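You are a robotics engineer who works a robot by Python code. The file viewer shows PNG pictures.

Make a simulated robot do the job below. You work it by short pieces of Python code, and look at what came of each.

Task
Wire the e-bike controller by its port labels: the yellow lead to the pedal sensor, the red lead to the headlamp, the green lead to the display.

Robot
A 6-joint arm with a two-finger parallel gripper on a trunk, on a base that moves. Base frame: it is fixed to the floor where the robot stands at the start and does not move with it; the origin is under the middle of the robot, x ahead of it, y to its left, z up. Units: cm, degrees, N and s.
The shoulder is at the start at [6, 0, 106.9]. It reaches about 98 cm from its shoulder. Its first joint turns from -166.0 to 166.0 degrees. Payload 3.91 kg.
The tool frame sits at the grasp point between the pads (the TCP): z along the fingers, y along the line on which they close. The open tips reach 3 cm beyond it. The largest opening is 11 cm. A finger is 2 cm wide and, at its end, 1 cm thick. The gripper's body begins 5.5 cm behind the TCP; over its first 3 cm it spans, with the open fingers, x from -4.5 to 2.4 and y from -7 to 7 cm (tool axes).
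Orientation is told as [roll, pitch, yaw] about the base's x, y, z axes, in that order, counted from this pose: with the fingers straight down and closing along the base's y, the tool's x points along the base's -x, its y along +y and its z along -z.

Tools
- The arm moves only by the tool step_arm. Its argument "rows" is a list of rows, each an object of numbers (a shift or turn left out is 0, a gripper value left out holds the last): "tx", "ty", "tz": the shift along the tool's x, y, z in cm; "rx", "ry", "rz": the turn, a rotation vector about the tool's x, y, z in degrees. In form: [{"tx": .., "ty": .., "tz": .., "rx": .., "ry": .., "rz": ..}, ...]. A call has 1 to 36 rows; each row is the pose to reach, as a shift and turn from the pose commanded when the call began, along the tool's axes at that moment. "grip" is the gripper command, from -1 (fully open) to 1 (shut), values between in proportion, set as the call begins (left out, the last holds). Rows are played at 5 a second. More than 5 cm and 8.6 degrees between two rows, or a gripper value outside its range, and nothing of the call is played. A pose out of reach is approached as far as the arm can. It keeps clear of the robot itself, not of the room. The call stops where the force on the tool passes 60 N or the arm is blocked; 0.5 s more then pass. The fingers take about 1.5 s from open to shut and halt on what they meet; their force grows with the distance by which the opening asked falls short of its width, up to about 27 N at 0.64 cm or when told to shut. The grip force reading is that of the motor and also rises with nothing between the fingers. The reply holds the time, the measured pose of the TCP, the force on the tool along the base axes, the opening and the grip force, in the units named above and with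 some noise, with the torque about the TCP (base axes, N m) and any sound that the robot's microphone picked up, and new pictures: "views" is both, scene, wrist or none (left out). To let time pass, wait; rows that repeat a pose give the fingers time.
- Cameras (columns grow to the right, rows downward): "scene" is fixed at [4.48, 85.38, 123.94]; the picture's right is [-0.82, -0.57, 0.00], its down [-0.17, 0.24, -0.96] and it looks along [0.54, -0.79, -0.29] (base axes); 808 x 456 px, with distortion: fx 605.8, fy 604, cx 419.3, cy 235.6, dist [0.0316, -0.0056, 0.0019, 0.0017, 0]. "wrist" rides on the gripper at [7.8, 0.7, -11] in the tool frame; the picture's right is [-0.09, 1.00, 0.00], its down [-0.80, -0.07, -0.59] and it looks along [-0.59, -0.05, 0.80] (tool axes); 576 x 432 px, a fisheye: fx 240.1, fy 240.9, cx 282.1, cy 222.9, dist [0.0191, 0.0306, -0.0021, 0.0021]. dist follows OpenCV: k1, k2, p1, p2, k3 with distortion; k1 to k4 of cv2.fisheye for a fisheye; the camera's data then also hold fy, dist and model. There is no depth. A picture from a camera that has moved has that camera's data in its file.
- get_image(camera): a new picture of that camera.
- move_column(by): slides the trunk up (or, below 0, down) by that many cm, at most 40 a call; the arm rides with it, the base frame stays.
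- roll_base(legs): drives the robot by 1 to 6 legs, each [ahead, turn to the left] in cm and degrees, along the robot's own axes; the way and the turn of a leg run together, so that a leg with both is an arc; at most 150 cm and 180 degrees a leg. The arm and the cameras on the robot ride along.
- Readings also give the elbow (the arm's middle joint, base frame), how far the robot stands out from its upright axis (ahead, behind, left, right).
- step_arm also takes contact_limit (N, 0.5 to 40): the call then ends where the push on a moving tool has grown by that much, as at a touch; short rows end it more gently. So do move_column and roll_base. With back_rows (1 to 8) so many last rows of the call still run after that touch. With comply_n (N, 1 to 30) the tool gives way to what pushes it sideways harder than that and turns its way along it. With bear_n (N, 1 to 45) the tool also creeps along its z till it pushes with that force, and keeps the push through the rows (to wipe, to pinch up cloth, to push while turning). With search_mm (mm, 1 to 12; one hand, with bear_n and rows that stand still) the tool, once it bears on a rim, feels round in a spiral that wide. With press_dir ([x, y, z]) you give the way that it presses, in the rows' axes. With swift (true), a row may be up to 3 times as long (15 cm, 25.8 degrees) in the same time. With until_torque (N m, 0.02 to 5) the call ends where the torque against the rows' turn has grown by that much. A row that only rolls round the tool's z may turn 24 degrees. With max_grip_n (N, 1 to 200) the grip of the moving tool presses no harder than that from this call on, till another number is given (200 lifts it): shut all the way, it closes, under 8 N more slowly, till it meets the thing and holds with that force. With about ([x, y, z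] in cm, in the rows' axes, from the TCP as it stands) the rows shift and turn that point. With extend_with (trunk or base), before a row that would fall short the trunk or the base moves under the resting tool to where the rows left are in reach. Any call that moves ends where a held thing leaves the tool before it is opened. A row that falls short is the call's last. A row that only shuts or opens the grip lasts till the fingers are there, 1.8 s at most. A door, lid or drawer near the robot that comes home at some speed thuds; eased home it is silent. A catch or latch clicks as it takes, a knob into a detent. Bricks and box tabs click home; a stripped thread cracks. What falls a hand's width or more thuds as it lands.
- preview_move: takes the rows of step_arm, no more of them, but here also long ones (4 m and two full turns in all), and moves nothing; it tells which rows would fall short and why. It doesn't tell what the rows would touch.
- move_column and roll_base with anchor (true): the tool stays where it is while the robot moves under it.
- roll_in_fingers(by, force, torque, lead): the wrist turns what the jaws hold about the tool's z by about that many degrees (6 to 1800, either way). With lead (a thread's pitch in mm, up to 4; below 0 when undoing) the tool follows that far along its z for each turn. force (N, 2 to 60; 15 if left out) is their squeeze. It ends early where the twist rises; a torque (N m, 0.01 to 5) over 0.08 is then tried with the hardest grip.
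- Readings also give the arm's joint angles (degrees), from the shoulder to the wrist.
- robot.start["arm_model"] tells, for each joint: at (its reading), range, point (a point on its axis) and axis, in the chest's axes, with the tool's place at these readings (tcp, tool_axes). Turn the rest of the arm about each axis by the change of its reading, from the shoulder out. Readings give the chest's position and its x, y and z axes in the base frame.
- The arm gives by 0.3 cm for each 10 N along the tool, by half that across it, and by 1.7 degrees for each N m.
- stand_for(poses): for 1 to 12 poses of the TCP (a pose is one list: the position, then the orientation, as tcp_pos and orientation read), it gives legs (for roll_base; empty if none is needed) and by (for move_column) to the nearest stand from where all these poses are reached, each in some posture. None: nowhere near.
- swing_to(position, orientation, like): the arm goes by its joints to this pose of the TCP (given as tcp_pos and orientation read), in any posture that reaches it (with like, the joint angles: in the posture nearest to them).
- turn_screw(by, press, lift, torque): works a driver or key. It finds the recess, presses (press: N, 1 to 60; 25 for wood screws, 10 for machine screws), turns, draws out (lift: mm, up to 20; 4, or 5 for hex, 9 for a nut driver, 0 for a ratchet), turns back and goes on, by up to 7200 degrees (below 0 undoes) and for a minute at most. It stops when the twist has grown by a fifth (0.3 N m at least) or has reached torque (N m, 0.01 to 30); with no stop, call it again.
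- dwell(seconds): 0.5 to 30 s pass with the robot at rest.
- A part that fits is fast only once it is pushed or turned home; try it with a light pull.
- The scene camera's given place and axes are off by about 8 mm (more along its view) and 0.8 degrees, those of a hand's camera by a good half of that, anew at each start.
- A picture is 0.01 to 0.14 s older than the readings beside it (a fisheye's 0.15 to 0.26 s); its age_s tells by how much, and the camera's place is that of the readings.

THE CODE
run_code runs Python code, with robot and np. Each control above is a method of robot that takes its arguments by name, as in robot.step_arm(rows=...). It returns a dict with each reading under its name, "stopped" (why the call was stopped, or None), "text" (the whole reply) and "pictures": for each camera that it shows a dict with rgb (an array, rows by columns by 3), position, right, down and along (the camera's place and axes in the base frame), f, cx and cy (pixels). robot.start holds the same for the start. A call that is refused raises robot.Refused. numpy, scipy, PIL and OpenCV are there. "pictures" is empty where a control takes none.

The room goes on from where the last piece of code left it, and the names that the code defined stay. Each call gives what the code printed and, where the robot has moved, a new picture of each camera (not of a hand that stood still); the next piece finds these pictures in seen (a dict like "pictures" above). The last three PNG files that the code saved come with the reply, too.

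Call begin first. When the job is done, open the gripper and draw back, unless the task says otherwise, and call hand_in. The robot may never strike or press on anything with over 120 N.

Request:
begin()

```text
The code runs in /workdir/runs/start0.
t: 0.0
tcp_pos: [44.12, -21.86, 114.63]
orientation: [0.1, 0.0, 0.0]
wrist_force: [-0.9, 0.4, -0.2]
moment: [0.02, -0.04, 0.02]
opening: 11.01
gripper_force: 0.0
joint angles: [29.9, 6.7, 0.0, 106.5, 0.0, 66.9, -29.9]
elbow: [13.16, -4.1, 146.11]
trunk travel left (down, up): [-49.4, 11.6]
robot x, y, heading: [0.16, -0.16, 0.2]
stands out: [49.4, 26.0, 26.3, 28.9]
chest position: [-0.04, -0.09, 106.87]
chest axes: [[1.0, 0.0, -0.0001], [0.0, 1.0, 0.0], [0.0001, 0.0, 1.0]]
at 0 s; pictures: scene, wrist
```

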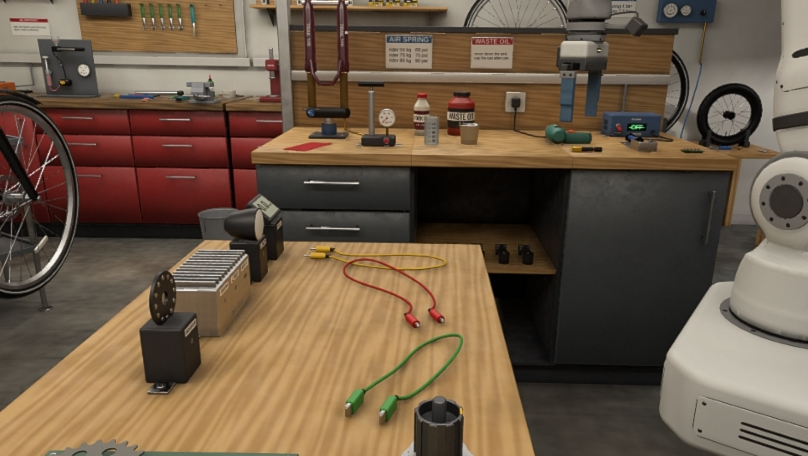

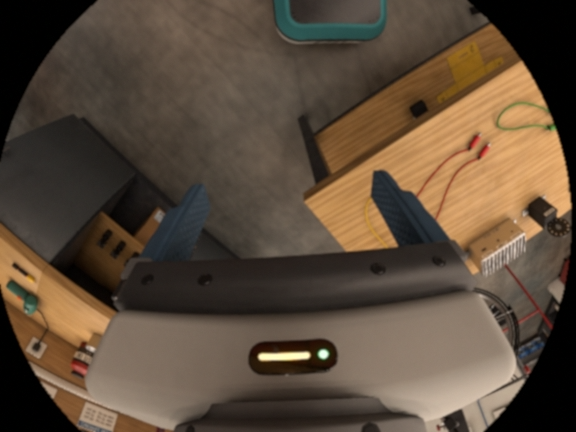

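```python
import json
from PIL import Image
for k,v in robot.start.items():
    if k=='pictures':
        for c,p in v.items():
            print(c,{kk:(vv if kk!='rgb' else vv.shape) for kk,vv in p.items()})
    else: print(k,v)
im=Image.fromarray(robot.start['pictures']['scene']['rgb'])
im.crop((100,170,540,456)).resize((1540,1001),Image.LANCZOS).save('a.png')
```

```text
stopped None
text t: 0.0
tcp_pos: [44.12, -21.86, 114.63]
orientation: [0.1, 0.0, 0.0]
wrist_force: [-0.9, 0.4, -0.2]
moment: [0.02, -0.04, 0.02]
opening: 11.01
gripper_force: 0.0
joint angles: [29.9, 6.7, 0.0, 106.5, 0.0, 66.9, -29.9]
elbow: [13.16, -4.1, 146.11]
trunk travel left (down, up): [-49.4, 11.6]
robot x, y, heading: [0.16, -0.16, 0.2]
stands out: [49.4, 26.0, 26.3, 28.9]
chest position: [-0.04, -0.09, 106.87]
chest axes: [[1.0, 0.0, -0.0001], [0.0, 1.0, 0.0], [0.0001, 0.0, 1.0]]
t 0.0
tcp_pos [44.12, -21.86, 114.63]
orientation [0.1, 0.0, 0.0]
wrist_force [-0.9, 0.4, -0.2]
moment [0.02, -0.04, 0.02]
opening 11.01
gripper_force 0.0
joint angles [29.9, 6.7, 0.0, 106.5, 0.0, 66.9, -29.9]
elbow [13.16, -4.1, 146.11]
trunk travel left (down, up) [-49.4, 11.6]
robot x, y, heading [0.16, -0.16, 0.2]
stands out [49.4, 26.0, 26.3, 28.9]
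chest position [-0.04, -0.09, 106.87]
chest axes [[1.0, 0.0, -0.0001], [0.0, 1.0, 0.0], [0.0001, 0.0, 1.0]]
scene {'position': array([  4.48,  85.38, 123.94]), 'right': array([-0.824 , -0.5666,  0.    ]), 'down': array([-0.165 ,  0.2399, -0.9567]), 'along': array([ 0.5421, -0.7882, -0.2912]), 'f': 605.8, 'cx': 419.3, 'cy': 235.6, 'fy': 604.0, 'dist': array([ 0.0316, -0.0056,  0.0019,  0.0017,  0.    ]), 'model': 'radial', 'age_s': 0.045, 'rgb': (456, 808, 3)}
wrist {'position': array([ 36.33, -21.41, 125.6 ]), 'right': array([ 8.830e-02,  9.961e-01, -8.000e-04]), 'down': array([ 0.8005, -0.0705,  0.5951]), 'along': array([ 0.5927, -0.0531, -0.8036]), 'f': 240.1, 'cx': 282.1, 'cy': 222.9, 'fy': 240.9, 'dist': array([ 0.0191,  0.0306, -0.0021,  0.0021]), 'model': 'fisheye', 'age_s': 0.247, 'rgb': (432, 576, 3)}
arm_model {'at': [29.95, 6.67, 0.0, 106.47, 0.0, 66.86, -29.95], 'range': [[-164.0, 164.0], [-84.0, 118.0], [0.0, 0.0], [2.0, 147.0], [-164.0, 164.0], [-115.0, 115.0], [-172.0, 172.0]], 'point': [[5.99, 0.0, -15.98], [5.99, 0.0, 0.02], [7.2, -0.7, 11.93], [13.27, -4.19, 39.31], [23.99, -10.37, 38.13], [44.04, -21.92, 28.24], [44.04, -21.92, 21.24]], 'axis': [[0.0001, 0.0, -1.0], [0.4992, 0.8665, 0.0], [0.0, 0.0, 0.0], [0.4992, 0.8665, 0.0], [0.7968, -0.459, -0.3929], [0.4992, 0.8665, 0.0], [0.0001, -0.0001, -1.0]], 'slides': [False, False, False, False, False, False, False], 'tcp': [44.04, -21.92, 7.74], 'tool_axes': [[-1.0, 0.0, -0.0001], [0.0, 1.0, -0.0001], [0.0001, -0.0001, -1.0]]}
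at 0 s; pictures: a.png
```

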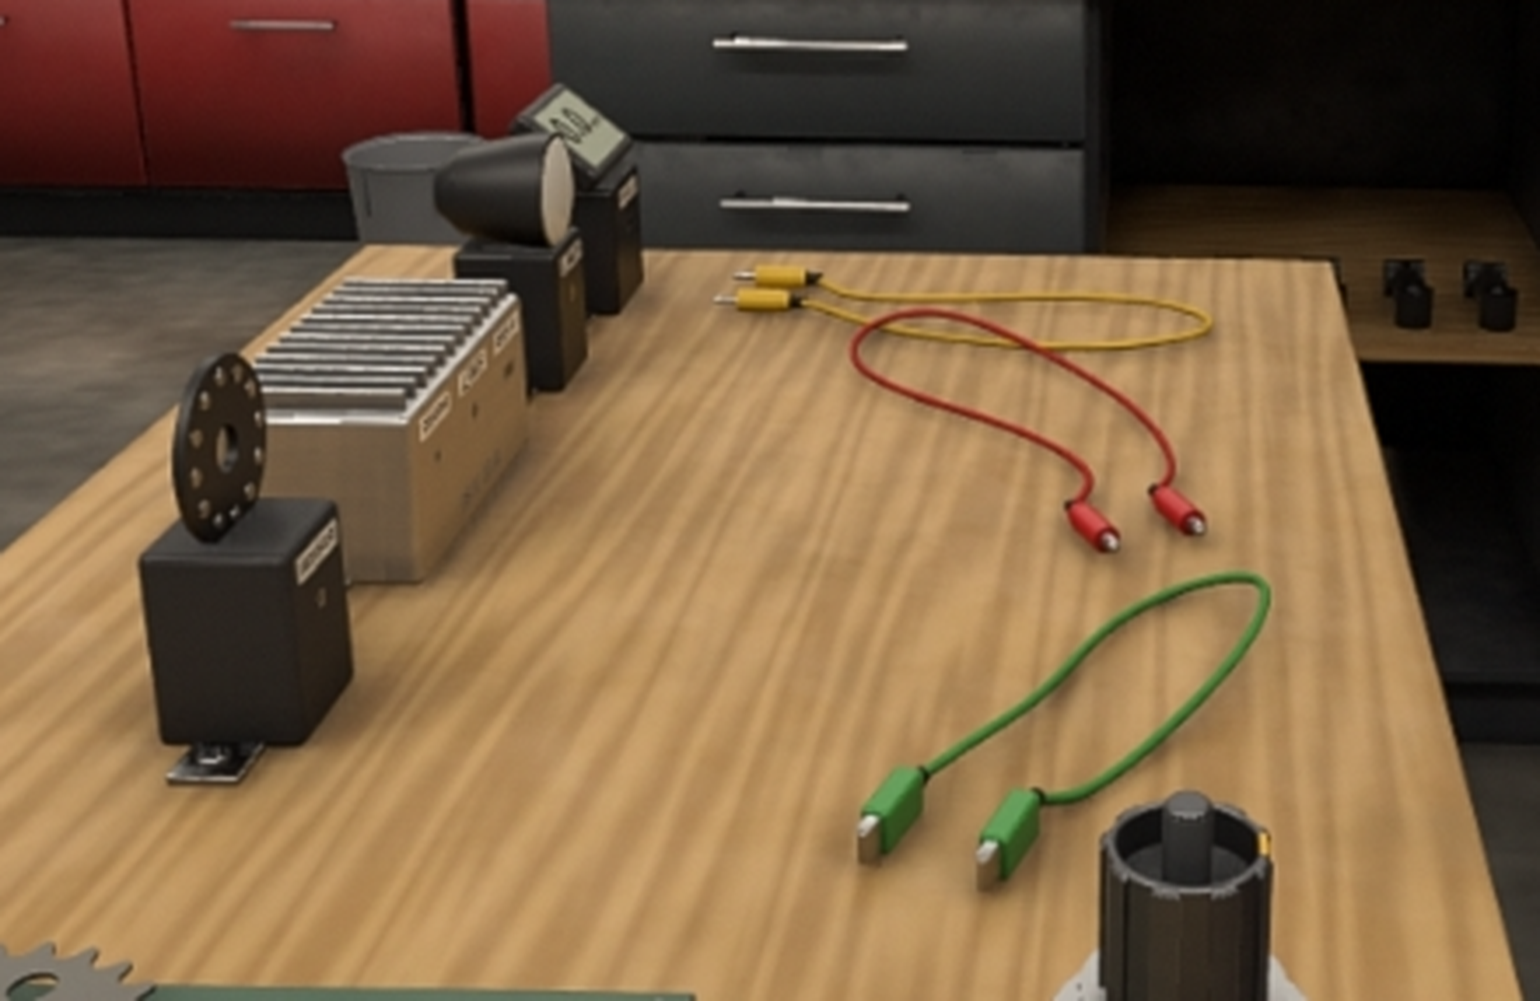

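```python
import cv2
from scipy.spatial.transform import Rotation as Rot
np.set_printoptions(precision=2,suppress=True,linewidth=160)
R0=np.diag([-1.,1.,-1.])
def ori2R(o): return Rot.from_euler('xyz',o,degrees=True).as_matrix()@R0
def R2ori(R): return Rot.from_matrix(R@R0.T).as_euler('xyz',degrees=True)
def Kmat(p): return np.array([[p['f'],0,p['cx']],[0,p['fy'],p['cy']],[0,0,1.]])
def camR(p): return np.array([p['right'],p['down'],p['along']],float).T
def ray(p,uv):
    uv=np.array(uv,float).reshape(-1,1,2)
    if p['model']=='fisheye':
        x=(uv[:,0,0]-p['cx'])/p['f']; y=(uv[:,0,1]-p['cy'])/p['fy']
        rd=np.hypot(x,y); th=rd.copy(); k=p['dist']
        for i in range(30):
            f=th*(1+k[0]*th**2+k[1]*th**4+k[2]*th**6+k[3]*th**8)-rd
            df=1+3*k[0]*th**2+5*k[1]*th**4+7*k[2]*th**6+9*k[3]*th**8
            th-=f/df
        s=np.sin(th)/np.maximum(rd,1e-9)
        d=np.stack([x*s,y*s,np.cos(th)],1)
    else:
        n=cv2.undistortPoints(uv,Kmat(p),np.array(p['dist'],float))[:,0]
        d=np.c_[n,np.ones(len(n))]; d/=np.linalg.norm(d,axis=1)[:,None]
    d=d@camR(p).T
    return d[0] if len(d)==1 else d
def proj(p,X):
    X=np.array(X,float); sh=X.shape; X=X.reshape(-1,3)
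    c=(X-np.array(p['position']))@camR(p)
    k=p['dist']
    if p['model']=='fisheye':
        r=np.hypot(c[:,0],c[:,1]); th=np.arctan2(r,c[:,2])
        rd=th*(1+k[0]*th**2+k[1]*th**4+k[2]*th**6+k[3]*th**8)
        s=rd/np.maximum(r,1e-9)
        o=np.stack([c[:,0]*s*p['f']+p['cx'],c[:,1]*s*p['fy']+p['cy']],1)
    else:
        x=c[:,0]/c[:,2]; y=c[:,1]/c[:,2]; r2=x*x+y*y
        g=1+k[0]*r2+k[1]*r2**2+k[4]*r2**3
        xd=x*g+2*k[2]*x*y+k[3]*(r2+2*x*x); yd=y*g+k[2]*(r2+2*y*y)+2*k[3]*x*y
        o=np.stack([xd*p['f']+p['cx'],yd*p['fy']+p['cy']],1)
    return o.reshape(sh[:-1]+(2,))
def onz(p,uv,z):
    d=ray(p,uv); o=np.array(p['position'])
    if d.ndim==1: return o+d*(z-o[2])/d[2]
    return o+d*((z-o[2])/d[:,2])[:,None]
def tri(obs):
    A=np.zeros((3,3)); b=np.zeros(3)
    for p,uv in obs:
        d=ray(p,uv); M=np.eye(3)-np.outer(d,d); A+=M; b+=M@np.array(p['position'])
    X=np.linalg.solve(A,b)
    return X,[np.round(proj(p,X)-np.array(uv),1).tolist() for p,uv in obs]
def crop(p,box,s,name,grid=True):
    from PIL import ImageDraw
    im=Image.fromarray(p['rgb']).crop(box); im=im.resize((im.width*s,im.height*s),Image.BICUBIC)
    if grid:
        d=ImageDraw.Draw(im); st=10 if s>=6 else 20
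        for u in range((box[0]+st-1)//st*st,box[2],st):
            x=(u-box[0]+.5)*s; d.line([x,0,x,8],fill=(0,255,255)); d.text((x+2,8),str(u),fill=(0,255,255))
        for v in range((box[1]+st-1)//st*st,box[3],st):
            y=(v-box[1]+.5)*s; d.line([0,y,8,y],fill=(0,255,255)); d.text((10,y-5),str(v),fill=(0,255,255))
    if name: im.save(name)
    return im
S0=robot.start['pictures']['scene']; W0=robot.start['pictures']['wrist']
print('corner',tri([(S0,(481,244.5)),(W0,(304,197))]))
print('red',tri([(S0,(412,320)),(W0,(484,151))]),tri([(S0,(436,315)),(W0,(474,142))]))
crop(W0,(290,20,576,300),4,'a.png')
```

```text
corner (array([ 60.49, -19.13,  85.85]), [[2.3, 1.5], [1.0, 2.7]])
red (array([50.81, 19.49, 86.4 ]), [[1.5, 1.3], [0.5, 1.3]]) (array([48.98, 15.96, 86.38]), [[1.3, 1.0], [0.4, 1.2]])
at 0 s; pictures: a.png
```

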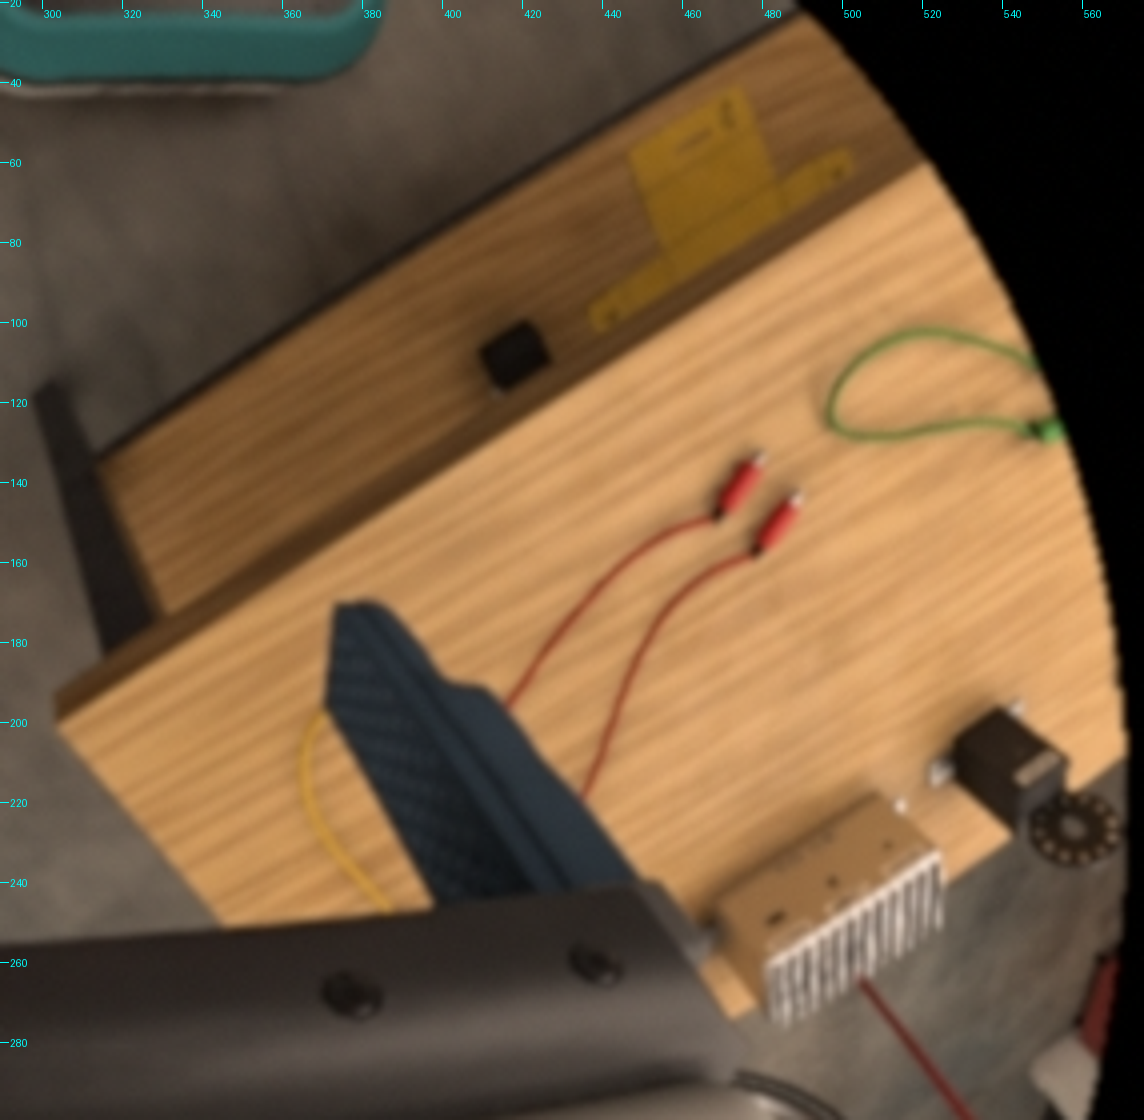

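```python
from PIL import ImageDraw
def ortho(p,z,xr,yr,s,name=None,step=5):
    # image: up = +x, left = +y
    xs=np.arange(xr[1],xr[0],-1/s); ys=np.arange(yr[1],yr[0],-1/s)
    X,Y=np.meshgrid(xs,ys,indexing='ij')
    uv=proj(p,np.stack([X,Y,np.full_like(X,z)],-1)).astype(np.float32)
    im=Image.fromarray(cv2.remap(p['rgb'],uv[...,0],uv[...,1],cv2.INTER_CUBIC))
    d=ImageDraw.Draw(im)
    for x in np.arange(np.ceil(xr[0]/step)*step,xr[1],step):
        d.text((2,(xr[1]-x)*s-5),'%g'%x,fill=(0,255,255))
        for y in np.arange(np.ceil(yr[0]/step)*step,yr[1],step):
            u=(yr[1]-y)*s; v=(xr[1]-x)*s; d.ellipse([u-1,v-1,u+1,v+1],fill=(0,255,255))
    for y in np.arange(np.ceil(yr[0]/step)*step,yr[1],step): d.text(((yr[1]-y)*s-5,2),'%g'%y,fill=(0,255,255))
    if name: im.save(name)
    return im
ortho(S0,85.6,(10,110),(-30,80),10,'a.png')
for n,uv in dict(cornerA=(481,244),cornerB=(204,240),nearEdge=(534,455),farEdge=(0,412),sens_fr=(186,383),sens_fl=(146,383),sens_br=(201,364),ctrl_a=(220,336),ctrl_b=(250,299),lamp_a=(261,281),lamp_b=(268,271),disp_a=(277,259),disp_b=(284,250)).items(): print(n,onz(S0,uv,85.6))
```

```text
cornerA [ 61.9  -20.71  85.6 ]
cornerB [111.7   10.02  85.6 ]
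nearEdge [24.25 36.66 85.6 ]
farEdge [76.17 62.86 85.6 ]
sens_fr [64.45 47.77 85.6 ]
sens_fl [68.44 50.44 85.6 ]
sens_br [66.89 43.86 85.6 ]
ctrl_a [71.46 37.38 85.6 ]
ctrl_b [78.44 26.09 85.6 ]
lamp_a [83.18 19.62 85.6 ]
lamp_b [86.01 15.47 85.6 ]
disp_a [89.68  9.9  85.6 ]
disp_b [92.68  5.25 85.6 ]
at 0 s; pictures: a.png
```

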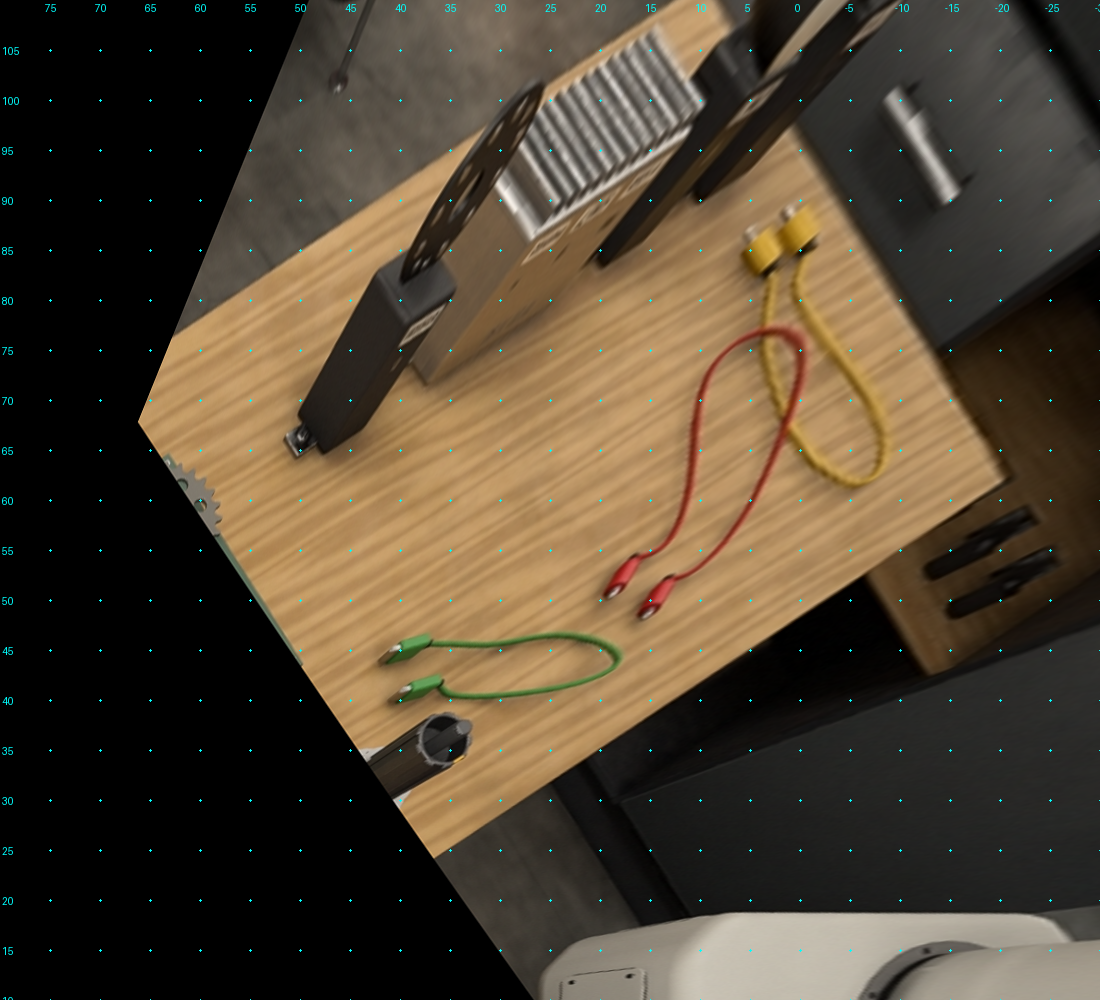

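```python
import pickle,time
HD=33.4
U=np.array([np.cos(np.radians(HD)),np.sin(np.radians(HD)),0]); V=np.array([-U[1],U[0],0]); Z=np.array([0,0,1.])
def T2B(u,v,z): return u*U+v*V+z*Z
def B2T(p): p=np.array(p); return np.stack([p@U,p@V,p@Z],-1)
def HR(head,tilt,roll=0): return ori2R([roll,-tilt,head])
st={'p':np.array(robot.start['tcp_pos']),'R':ori2R([0,0,0]),'last':robot.start}
def brief(r):
    print('t',r['t'],'stop:',r['stopped'],'| tcpT',B2T(r['tcp_pos']),'ori',r['orientation'],'| F(T)',B2T(r['wrist_force']),'M',r['moment'],'open',r['opening'],'gf',r['gripper_force'],'| j',r['joint angles'])
    for k in r:
        if k not in ('t','stopped','text','tcp_pos','orientation','wrist_force','moment','opening','gripper_force','joint angles','elbow','trunk travel left (down, up)','robot x, y, heading','stands out','chest position','chest axes','pictures'): print('   ',k,r[k])
def mkrows(p,R,step=3.0,astep=6.0,p0=None,R0_=None):
    p0=st['p'] if p0 is None else p0; Ra=st['R'] if R0_ is None else R0_
    d=Ra.T@(np.array(p)-p0); rv=Rot.from_matrix(Ra.T@R).as_rotvec(degrees=True)
    n=int(max(1,np.ceil(np.linalg.norm(d)/step),np.ceil(np.linalg.norm(rv)/astep)))
    return [dict(zip(('tx','ty','tz','rx','ry','rz'),map(float,np.r_[d,rv]*(i+1)/n))) for i in range(n)]
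def sync(r):
    st['p']=np.array(r['tcp_pos']); st['R']=ori2R(r['orientation']); st['last']=r
def go(p,R=None,step=3.0,astep=6.0,hold=1,quiet=False,**kw):
    R=st['R'] if R is None else R; p=np.array(p,float)
    while True:
        rows=mkrows(p,R,step,astep)
        if len(rows)+hold>36:
            rows=rows[:30]; last=rows[-1]
            r=robot.step_arm(rows=rows,**kw)
            if r['stopped']: sync(r); brief(r); return r
            st['p']=st['p']+st['R']@np.array([last[k] for k in('tx','ty','tz')]); st['R']=st['R']@Rot.from_rotvec([last[k] for k in('rx','ry','rz')],degrees=True).as_matrix()
            continue
        r=robot.step_arm(rows=rows+[rows[-1]]*hold,**kw); break
    st['last']=r
    if r['stopped']: sync(r)
    else: st['p']=p; st['R']=R
    if not quiet or r['stopped']:
        brief(r); print('   err',B2T(np.array(r['tcp_pos'])-p),Rot.from_matrix(ori2R(r['orientation'])@R.T).as_rotvec(degrees=True))
    return r
def prev(p,R):
    r=robot.preview_move(rows=mkrows(p,R,10,20)); print(r['text'])
shots={}
def shot(name,cam='wrist',n=1):
    ims=[];ps=[]
    for i in range(n):
        r=robot.get_image(camera=cam); p=r['pictures'][cam]; ims.append(p['rgb'].astype(float)); ps.append(p)
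    p=dict(ps[-1]); p['rgb']=np.clip(np.mean(ims,0)+.5,0,255).astype(np.uint8)
    for k in('position','right','down','along'): p[k]=np.mean([q[k] for q in ps],0)
    p['cmd_p']=st['p'].copy(); p['cmd_R']=st['R'].copy()
    p['tcp']=np.array(st['last']['tcp_pos']); p['R']=ori2R(st['last']['orientation'])
    shots[name]=p; return p
prev(T2B(62,-20,108),HR(HD,0))
r=go(T2B(62,-20,108),HR(HD,0),hold=3)
print(robot.get_image(camera='wrist').keys())
p=shot('s1'); crop(p,(0,0,576,300),2,'a.png')
```

```text
every row is in reach
t 3.8 stop: None | tcpT [ 62.02 -20.24 107.93] ori [-0.1, 0.1, 33.2] | F(T) [0.36 0.36 0.1 ] M [-0.01, 0.0, -0.01] open 11.01 gf 0.1 | j [-16.9, 31.0, 0.0, 81.5, -0.1, 67.5, -16.3]
    mean force [0.4, 0.04, -0.1]
    joints allow a turn about the tool's z of [190.0, -150.0]
   err [ 0.02 -0.24 -0.07] [-0.14  0.03 -0.2 ]
dict_keys(['stopped', 'text', 'taken', 'pictures'])
at 4 s; pictures: scene, wrist, a.png
```

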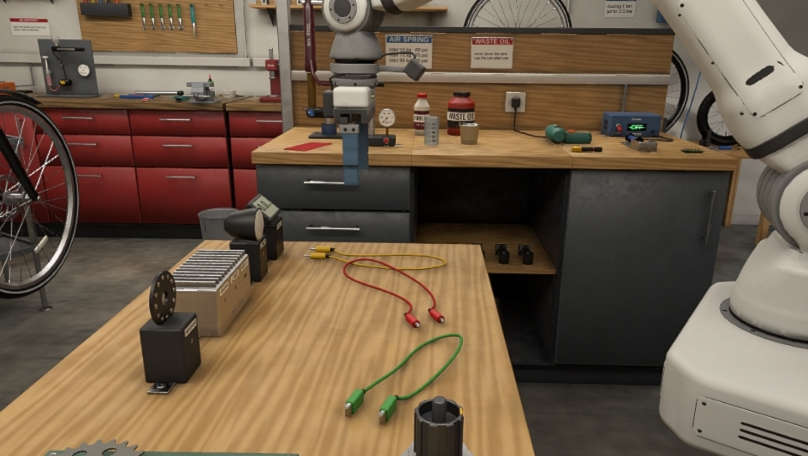

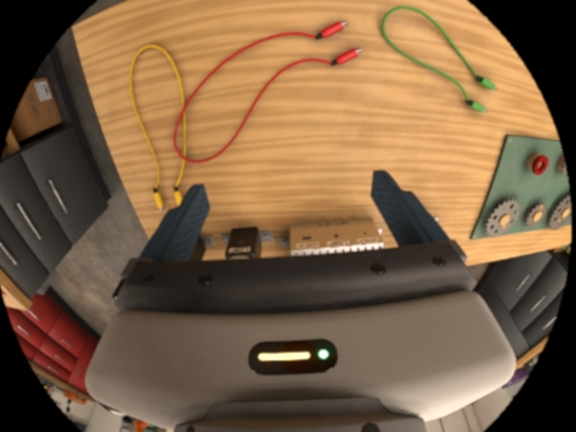

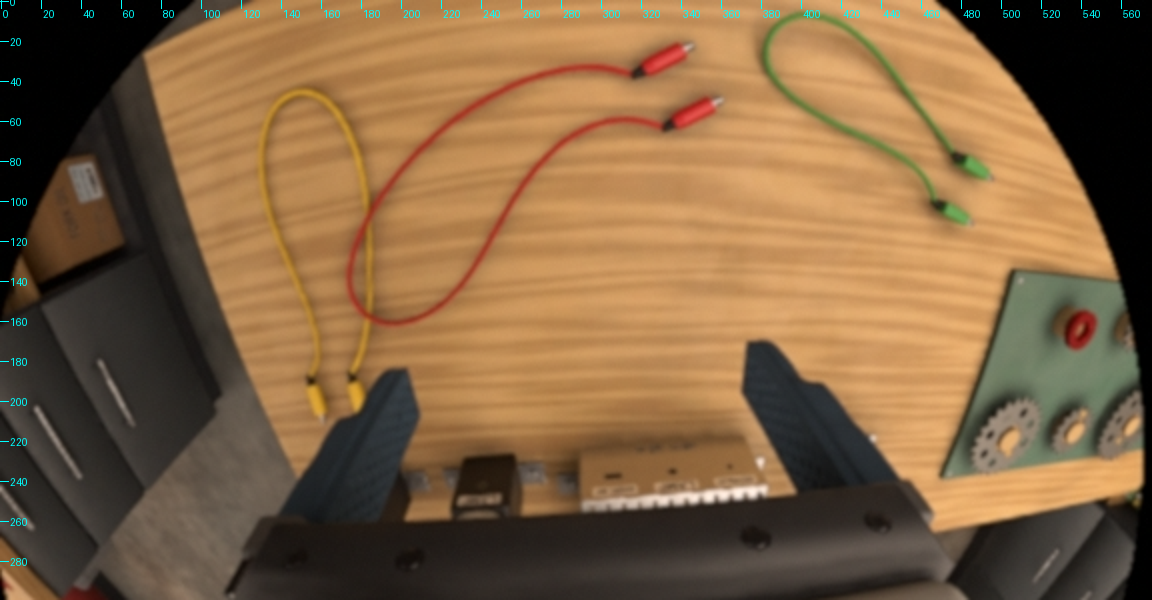

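```python
def shotup(p,box,s,name):
    im=crop(p,box,s,None,grid=False).rotate(180); im.save(name); return im
tp=T2B(72,-14.5,95); tR=HR(HD,35)
prev(tp,tR)
r=go(tp,tR,hold=3)
p=shot('c1',n=4); shotup(p,(180,120,400,260),5,'a.png')
```

```text
every row is in reach
t 5.7 stop: None | tcpT [ 71.93 -14.49  94.9 ] ori [-0.2, -35.0, 33.3] | F(T) [-0.2   0.25 -0.1 ] M [0.03, -0.01, -0.02] open 11.01 gf 0.1 | j [-22.1, 38.6, 0.0, 97.6, 34.1, 11.2, -42.8]
    mean force [0.52, 0.43, -0.02]
    joints allow a turn about the tool's z of [220.0, -130.0]
   err [-0.07  0.01 -0.1 ] [-0.14 -0.09 -0.21]
at 6 s; pictures: scene, wrist, a.png
```

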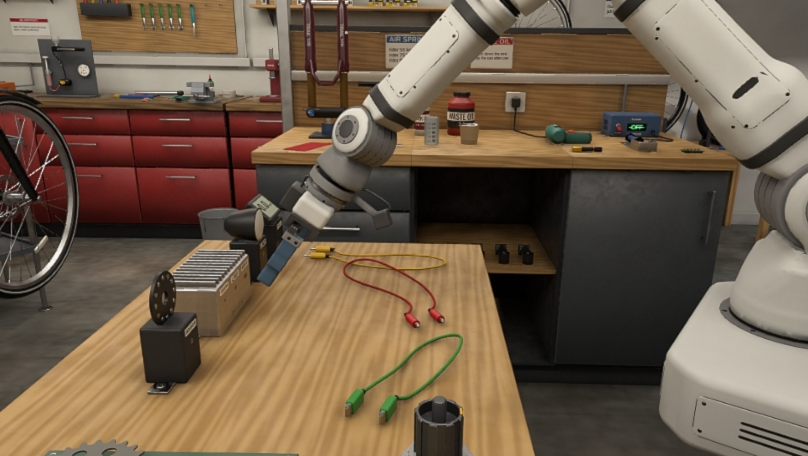

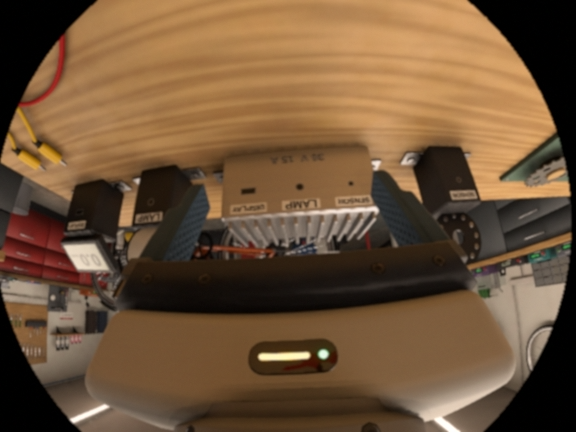

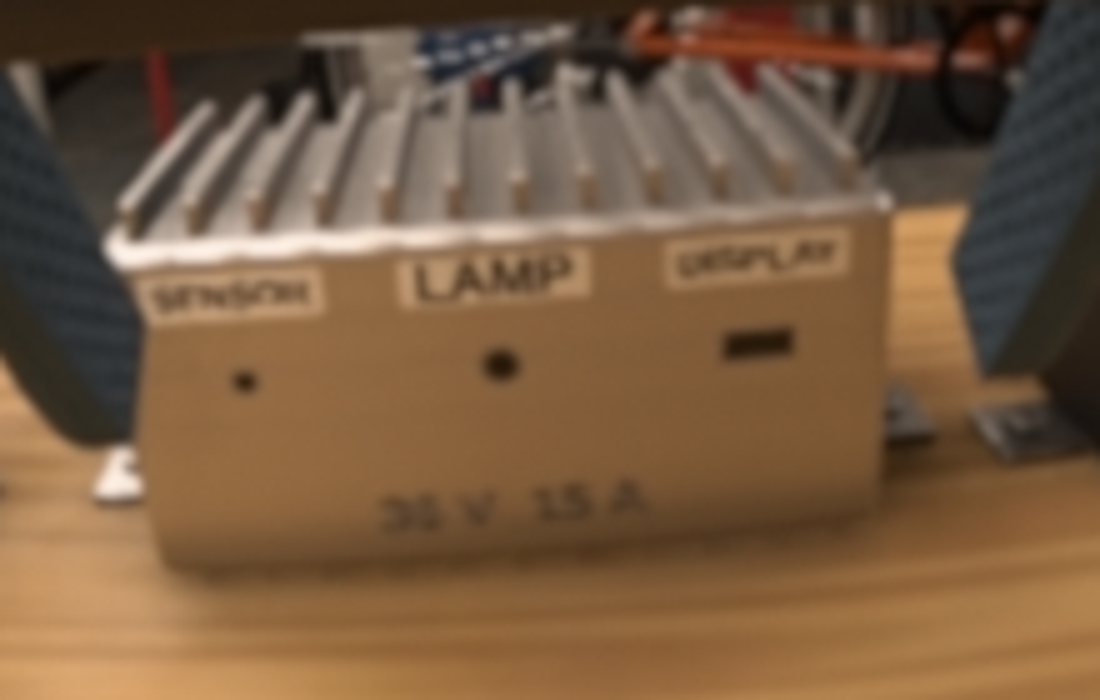

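```python
r=go(T2B(52,-28,120),HR(0,0),hold=1)
r=robot.roll_base(legs=[[0,33.2],[6,0]]); print(r['text']); sync(r)
r=robot.move_column(by=-8); print(r['text']); sync(r)
```

```text
t 8.6 stop: None | tcpT [ 51.83 -28.23 120.03] ori [0.1, 0.2, -0.2] | F(T) [ 0.11 -0.55  0.5 ] M [-0.02, -0.02, -0.01] open 11.01 gf 0.1 | j [-5.4, 18.0, 0.0, 82.8, 0.1, 79.2, 5.5]
    joints allow a turn about the tool's z of [160.0, -170.0]
   err [-0.17 -0.23  0.03] [ 0.1  0.2 -0.2]
t: 11.9
tcp_pos: [51.91, 39.03, 120.0]
orientation: [0.0, 0.1, 33.5]
wrist_force: [0.1, -0.5, 0.3]
moment: [-0.01, 0.01, -0.01]
opening: 11.01
gripper_force: 0.0
joint angles: [-5.5, 18.0, 0.0, 82.8, 0.0, 79.2, 5.5]
elbow: [23.13, 15.82, 143.78]
trunk travel left (down, up): [-49.4, 11.6]
robot x, y, heading: [5.82, 2.58, 33.8]
stands out: [63.3, 26.0, 26.3, 26.3]
chest position: [5.76, 2.29, 106.81]
chest axes: [[0.8332, 0.553, -0.0004], [-0.553, 0.8332, -0.0001], [0.0003, 0.0003, 1.0]]
t: 13.4
tcp_pos: [52.09, 38.86, 112.1]
orientation: [0.0, 0.0, 33.5]
wrist_force: [-0.9, -0.8, 0.6]
moment: [-0.01, 0.0, -0.02]
opening: 11.01
gripper_force: 0.0
joint angles: [-5.5, 18.0, 0.0, 82.8, 0.0, 79.2, 5.5]
elbow: [22.8, 15.31, 136.03]
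trunk travel left (down, up): [-41.4, 19.6]
robot x, y, heading: [5.82, 2.58, 33.8]
stands out: [63.3, 26.0, 26.3, 26.3]
chest position: [5.8, 2.2, 98.95]
chest axes: [[0.8332, 0.553, -0.0001], [-0.553, 0.8332, 0.0], [0.0, 0.0, 1.0]]
at 13 s; pictures: scene, wrist
```

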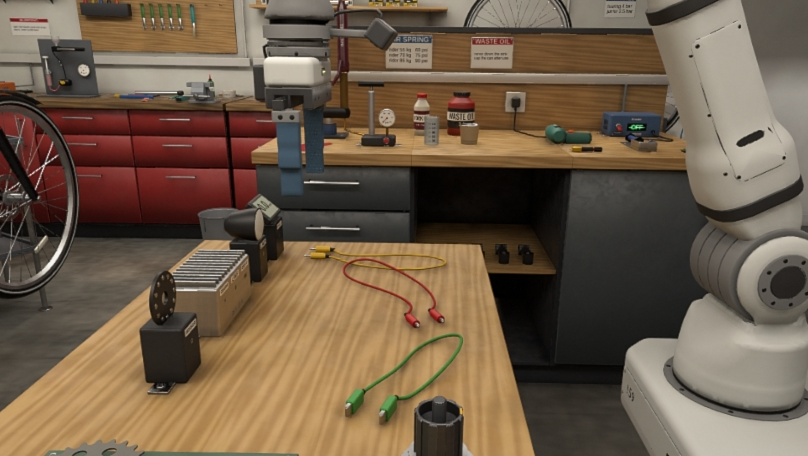

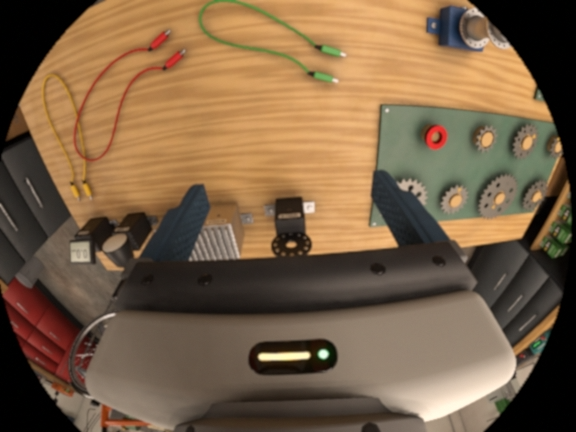

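```python
r=go(T2B(66,2,102),HR(HD,25),hold=1,quiet=True)
ims=[]
for nm,v in (('sen',1.5),('ctl',-15),('lamp',-32),('disp',-43)):
    r=go(T2B(73.5,v,93),HR(HD,35),hold=3)
    p=shot(nm+'1',n=6)
    ims.append(crop(p,(200,130,380,260),4,None,grid=False).rotate(180))
def tile(ims,cols,name):
    w=max(i.width for i in ims);h=max(i.height for i in ims)
    o=Image.new('RGB',(w*cols,h*((len(ims)+cols-1)//cols)))
    for k,i in enumerate(ims): o.paste(i,(w*(k%cols),h*(k//cols)))
    o.save(name)
tile(ims,2,'a.png')
```

```text
t 16.5 stop: None | tcpT [73.44  1.82 93.07] ori [0.3, -34.9, 33.4] | F(T) [0.36 0.36 0.3 ] M [0.0, -0.01, 0.02] open 11.01 gf 0.1 | j [-3.4, 25.7, 0.0, 109.0, -9.5, 10.5, 12.3]
    mean force [0.17, 0.13, -0.48]
    joints allow a turn about the tool's z of [160.0, -190.0]
   err [-0.06  0.32  0.07] [0.15 0.22 0.17]
t 18.4 stop: None | tcpT [ 73.42 -14.98  93.16] ori [0.3, -34.9, 33.4] | F(T) [-0.11 -0.53  0.1 ] M [-0.02, 0.01, -0.02] open 11.01 gf 0.0 | j [15.6, 27.7, 0.0, 105.5, 35.2, 15.8, -47.0]
    mean force [-0.27, -0.22, -0.15]
    joints allow a turn about the tool's z of [220.0, -130.0]
   err [-0.08  0.02  0.16] [0.15 0.22 0.17]
t 20.3 stop: None | tcpT [ 73.38 -31.87  92.93] ori [0.3, -34.8, 33.3] | F(T) [ 0.72 -0.36 -1.  ] M [0.02, -0.01, -0.01] open 11.01 gf 0.0 | j [32.0, 35.8, 0.0, 91.3, 40.1, 28.3, -63.6]
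    mean force [0.09, -0.02, 0.07]
    joints allow a turn about the tool's z of [230.0, -110.0]
   err [-0.12  0.13 -0.07] [0.1  0.3  0.07]
t 21.9 stop: None | tcpT [ 73.16 -42.78  92.81] ori [0.4, -34.8, 33.4] | F(T) [ 0.53 -0.47  0.8 ] M [-0.02, 0.0, -0.04] open 11.01 gf 0.1 | j [40.3, 44.4, 0.0, 75.6, 37.0, 38.2, -65.3]
    mean force [0.38, -0.34, -0.11]
    joints allow a turn about the tool's z of [230.0, -100.0]
   err [-0.34  0.22 -0.19] [0.16 0.35 0.23]
at 22 s; pictures: scene, wrist, a.png
```

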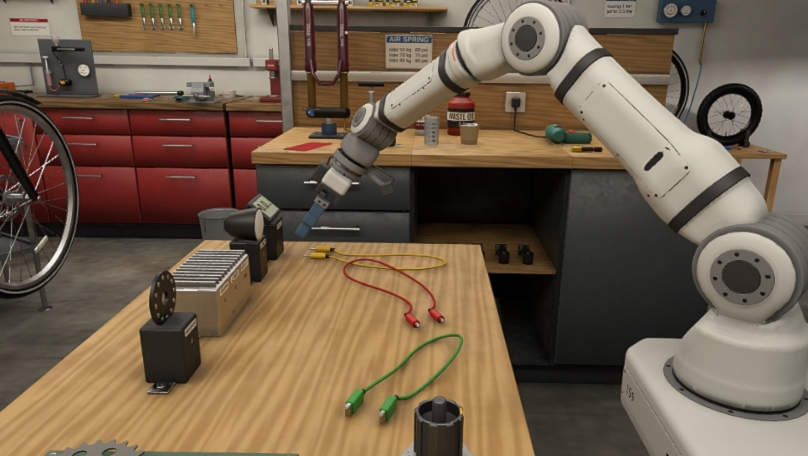

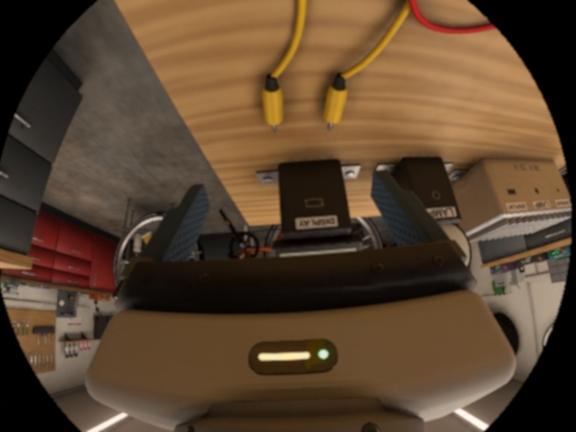

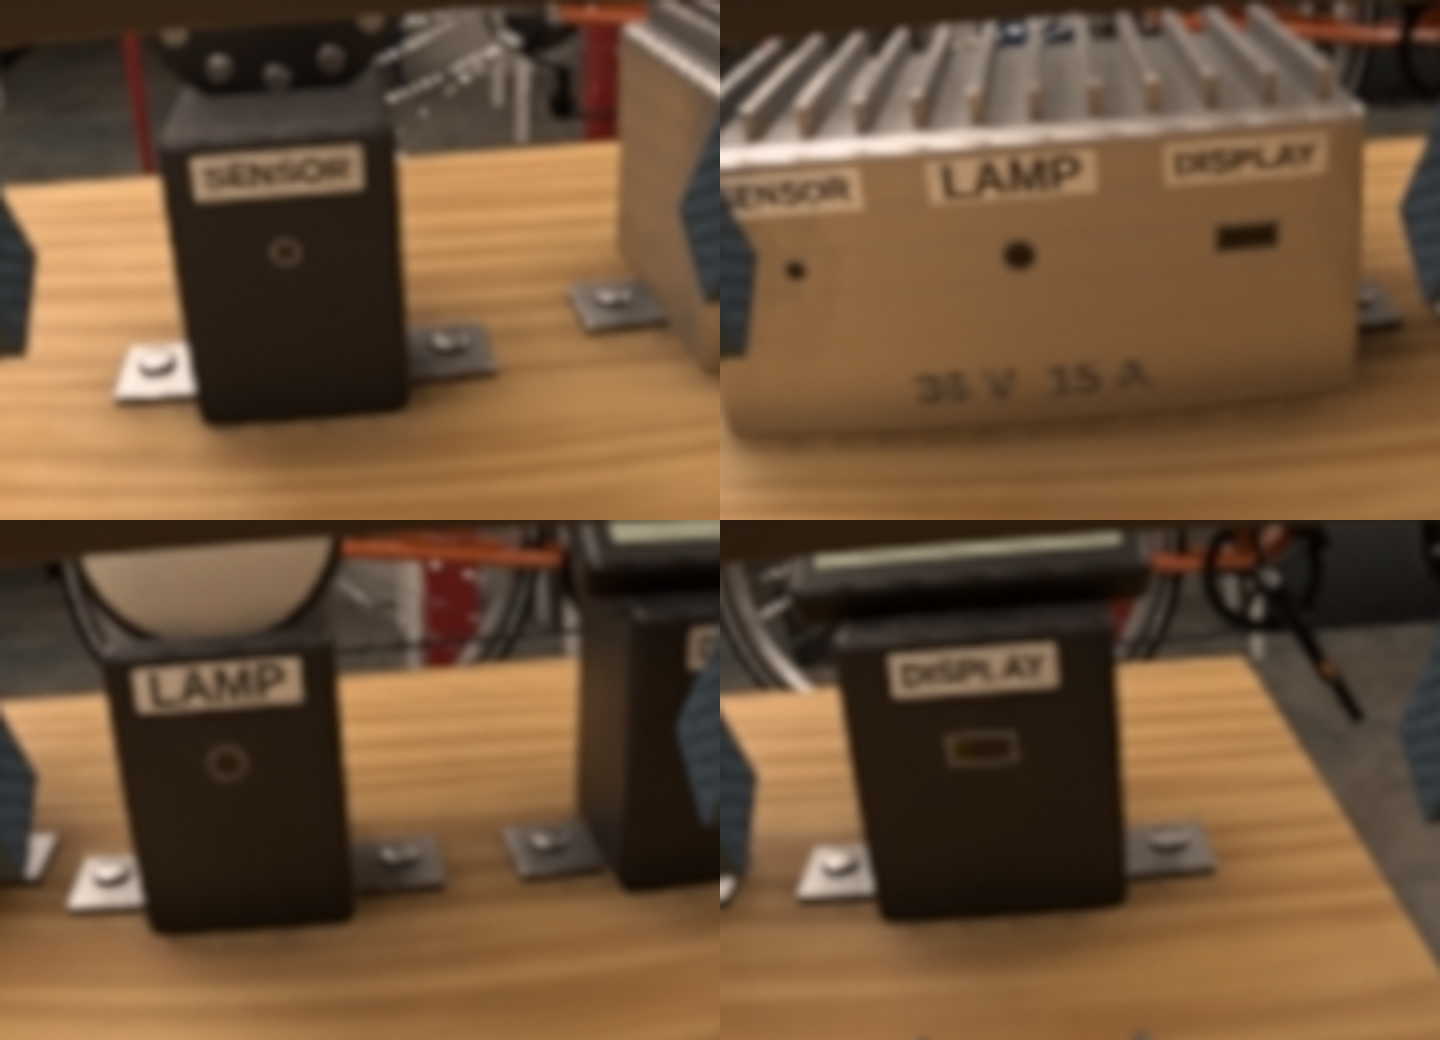

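```python
r=go(T2B(68,-35,106),HR(HD,15),hold=0,quiet=True)
r=go(T2B(62,6,108),HR(HD,0),hold=3)
p=shot('g0',n=4); crop(p,(180,0,576,200),3,'a.png')
S1=shot('S1','scene',n=8); crop(S1,(320,370,480,456),8,'b.png')
```

```text
t 27.1 stop: None | tcpT [ 62.17   6.01 107.66] ori [0.1, -0.2, 33.4] | F(T) [-1.08  0.36  0.7 ] M [-0.04, -0.04, -0.05] open 11.01 gf 0.1 | j [-8.2, 15.4, 0.0, 93.2, 0.0, 71.1, 8.4]
    mean force [-0.52, 0.24, -0.17]
    joints allow a turn about the tool's z of [160.0, -180.0]
   err [ 0.17  0.01 -0.34] [ 0.19 -0.11  0.  ]
at 27 s; pictures: scene, wrist, a.png, b.png
```

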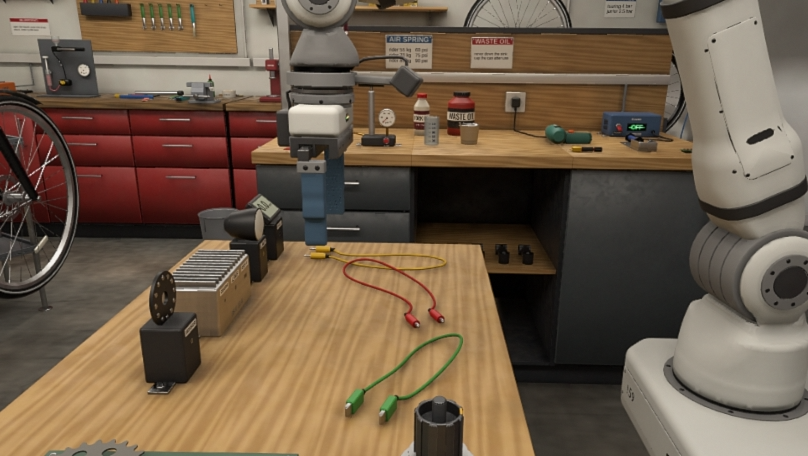

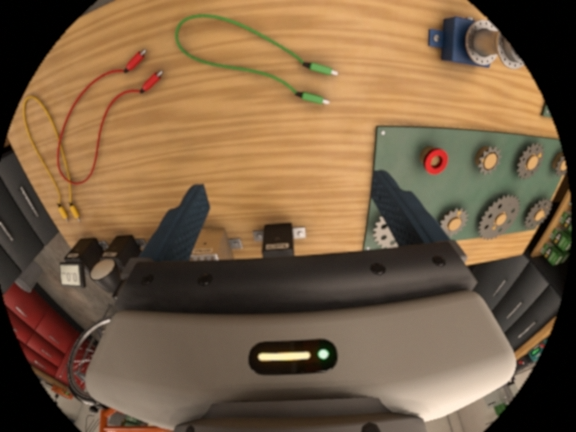

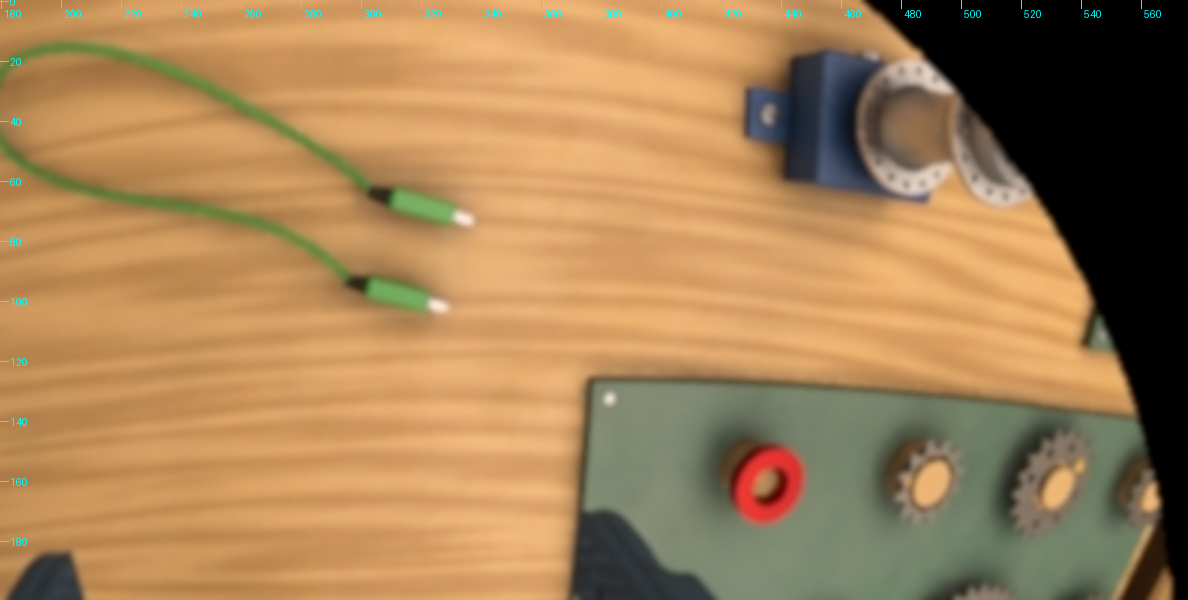

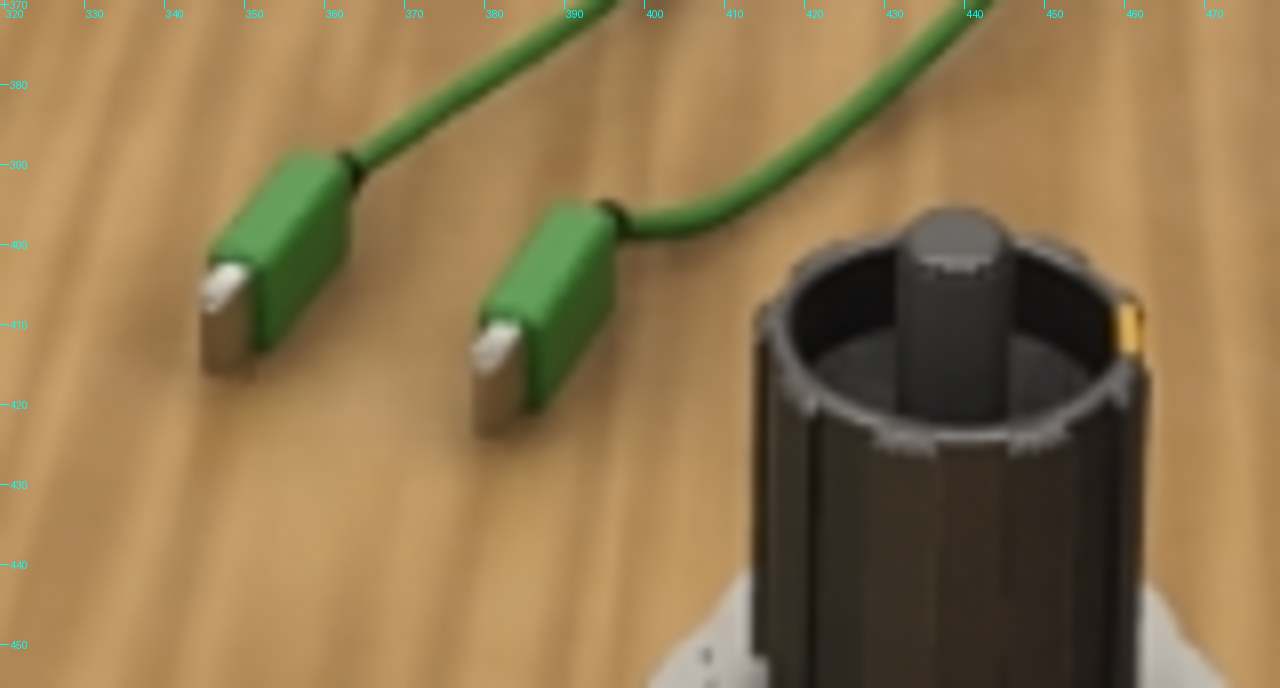

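```python
print('hub',B2T(tri([(S1,(439,402)),(shots['g0'],(545,55))])[0]))
for i in range(6):
    r=robot.dwell(seconds=0.5); q=robot.get_image(camera='wrist')['pictures']['wrist']
    print(r['t'],B2T(r['tcp_pos']),r['orientation'],B2T(q['position']),q['along'].round(4).tolist())
print(B2T(st['p']))
```

```text
hub [ 50.48  31.33 100.22]
27.6 [ 62.19   5.97 107.66] [0.1, -0.2, 33.4] [ 54.2    6.58 118.65] [0.5256, 0.2842, -0.8018]
28.1 [ 62.19   5.97 107.66] [0.1, -0.2, 33.4] [ 54.2    6.58 118.66] [0.5256, 0.2843, -0.8018]
28.6 [ 62.19   5.97 107.66] [0.1, -0.2, 33.4] [ 54.2    6.58 118.66] [0.5256, 0.2843, -0.8018]
29.1 [ 62.19   5.97 107.66] [0.1, -0.2, 33.4] [ 54.2    6.58 118.66] [0.5256, 0.2843, -0.8018]
29.7 [ 62.19   5.97 107.66] [0.1, -0.2, 33.4] [ 54.2    6.58 118.66] [0.5256, 0.2843, -0.8018]
30.2 [ 62.19   5.97 107.66] [0.1, -0.2, 33.4] [ 54.2    6.58 118.66] [0.5256, 0.2842, -0.8018]
[ 62.   6. 108.]
at 30 s; pictures: scene, wrist
```

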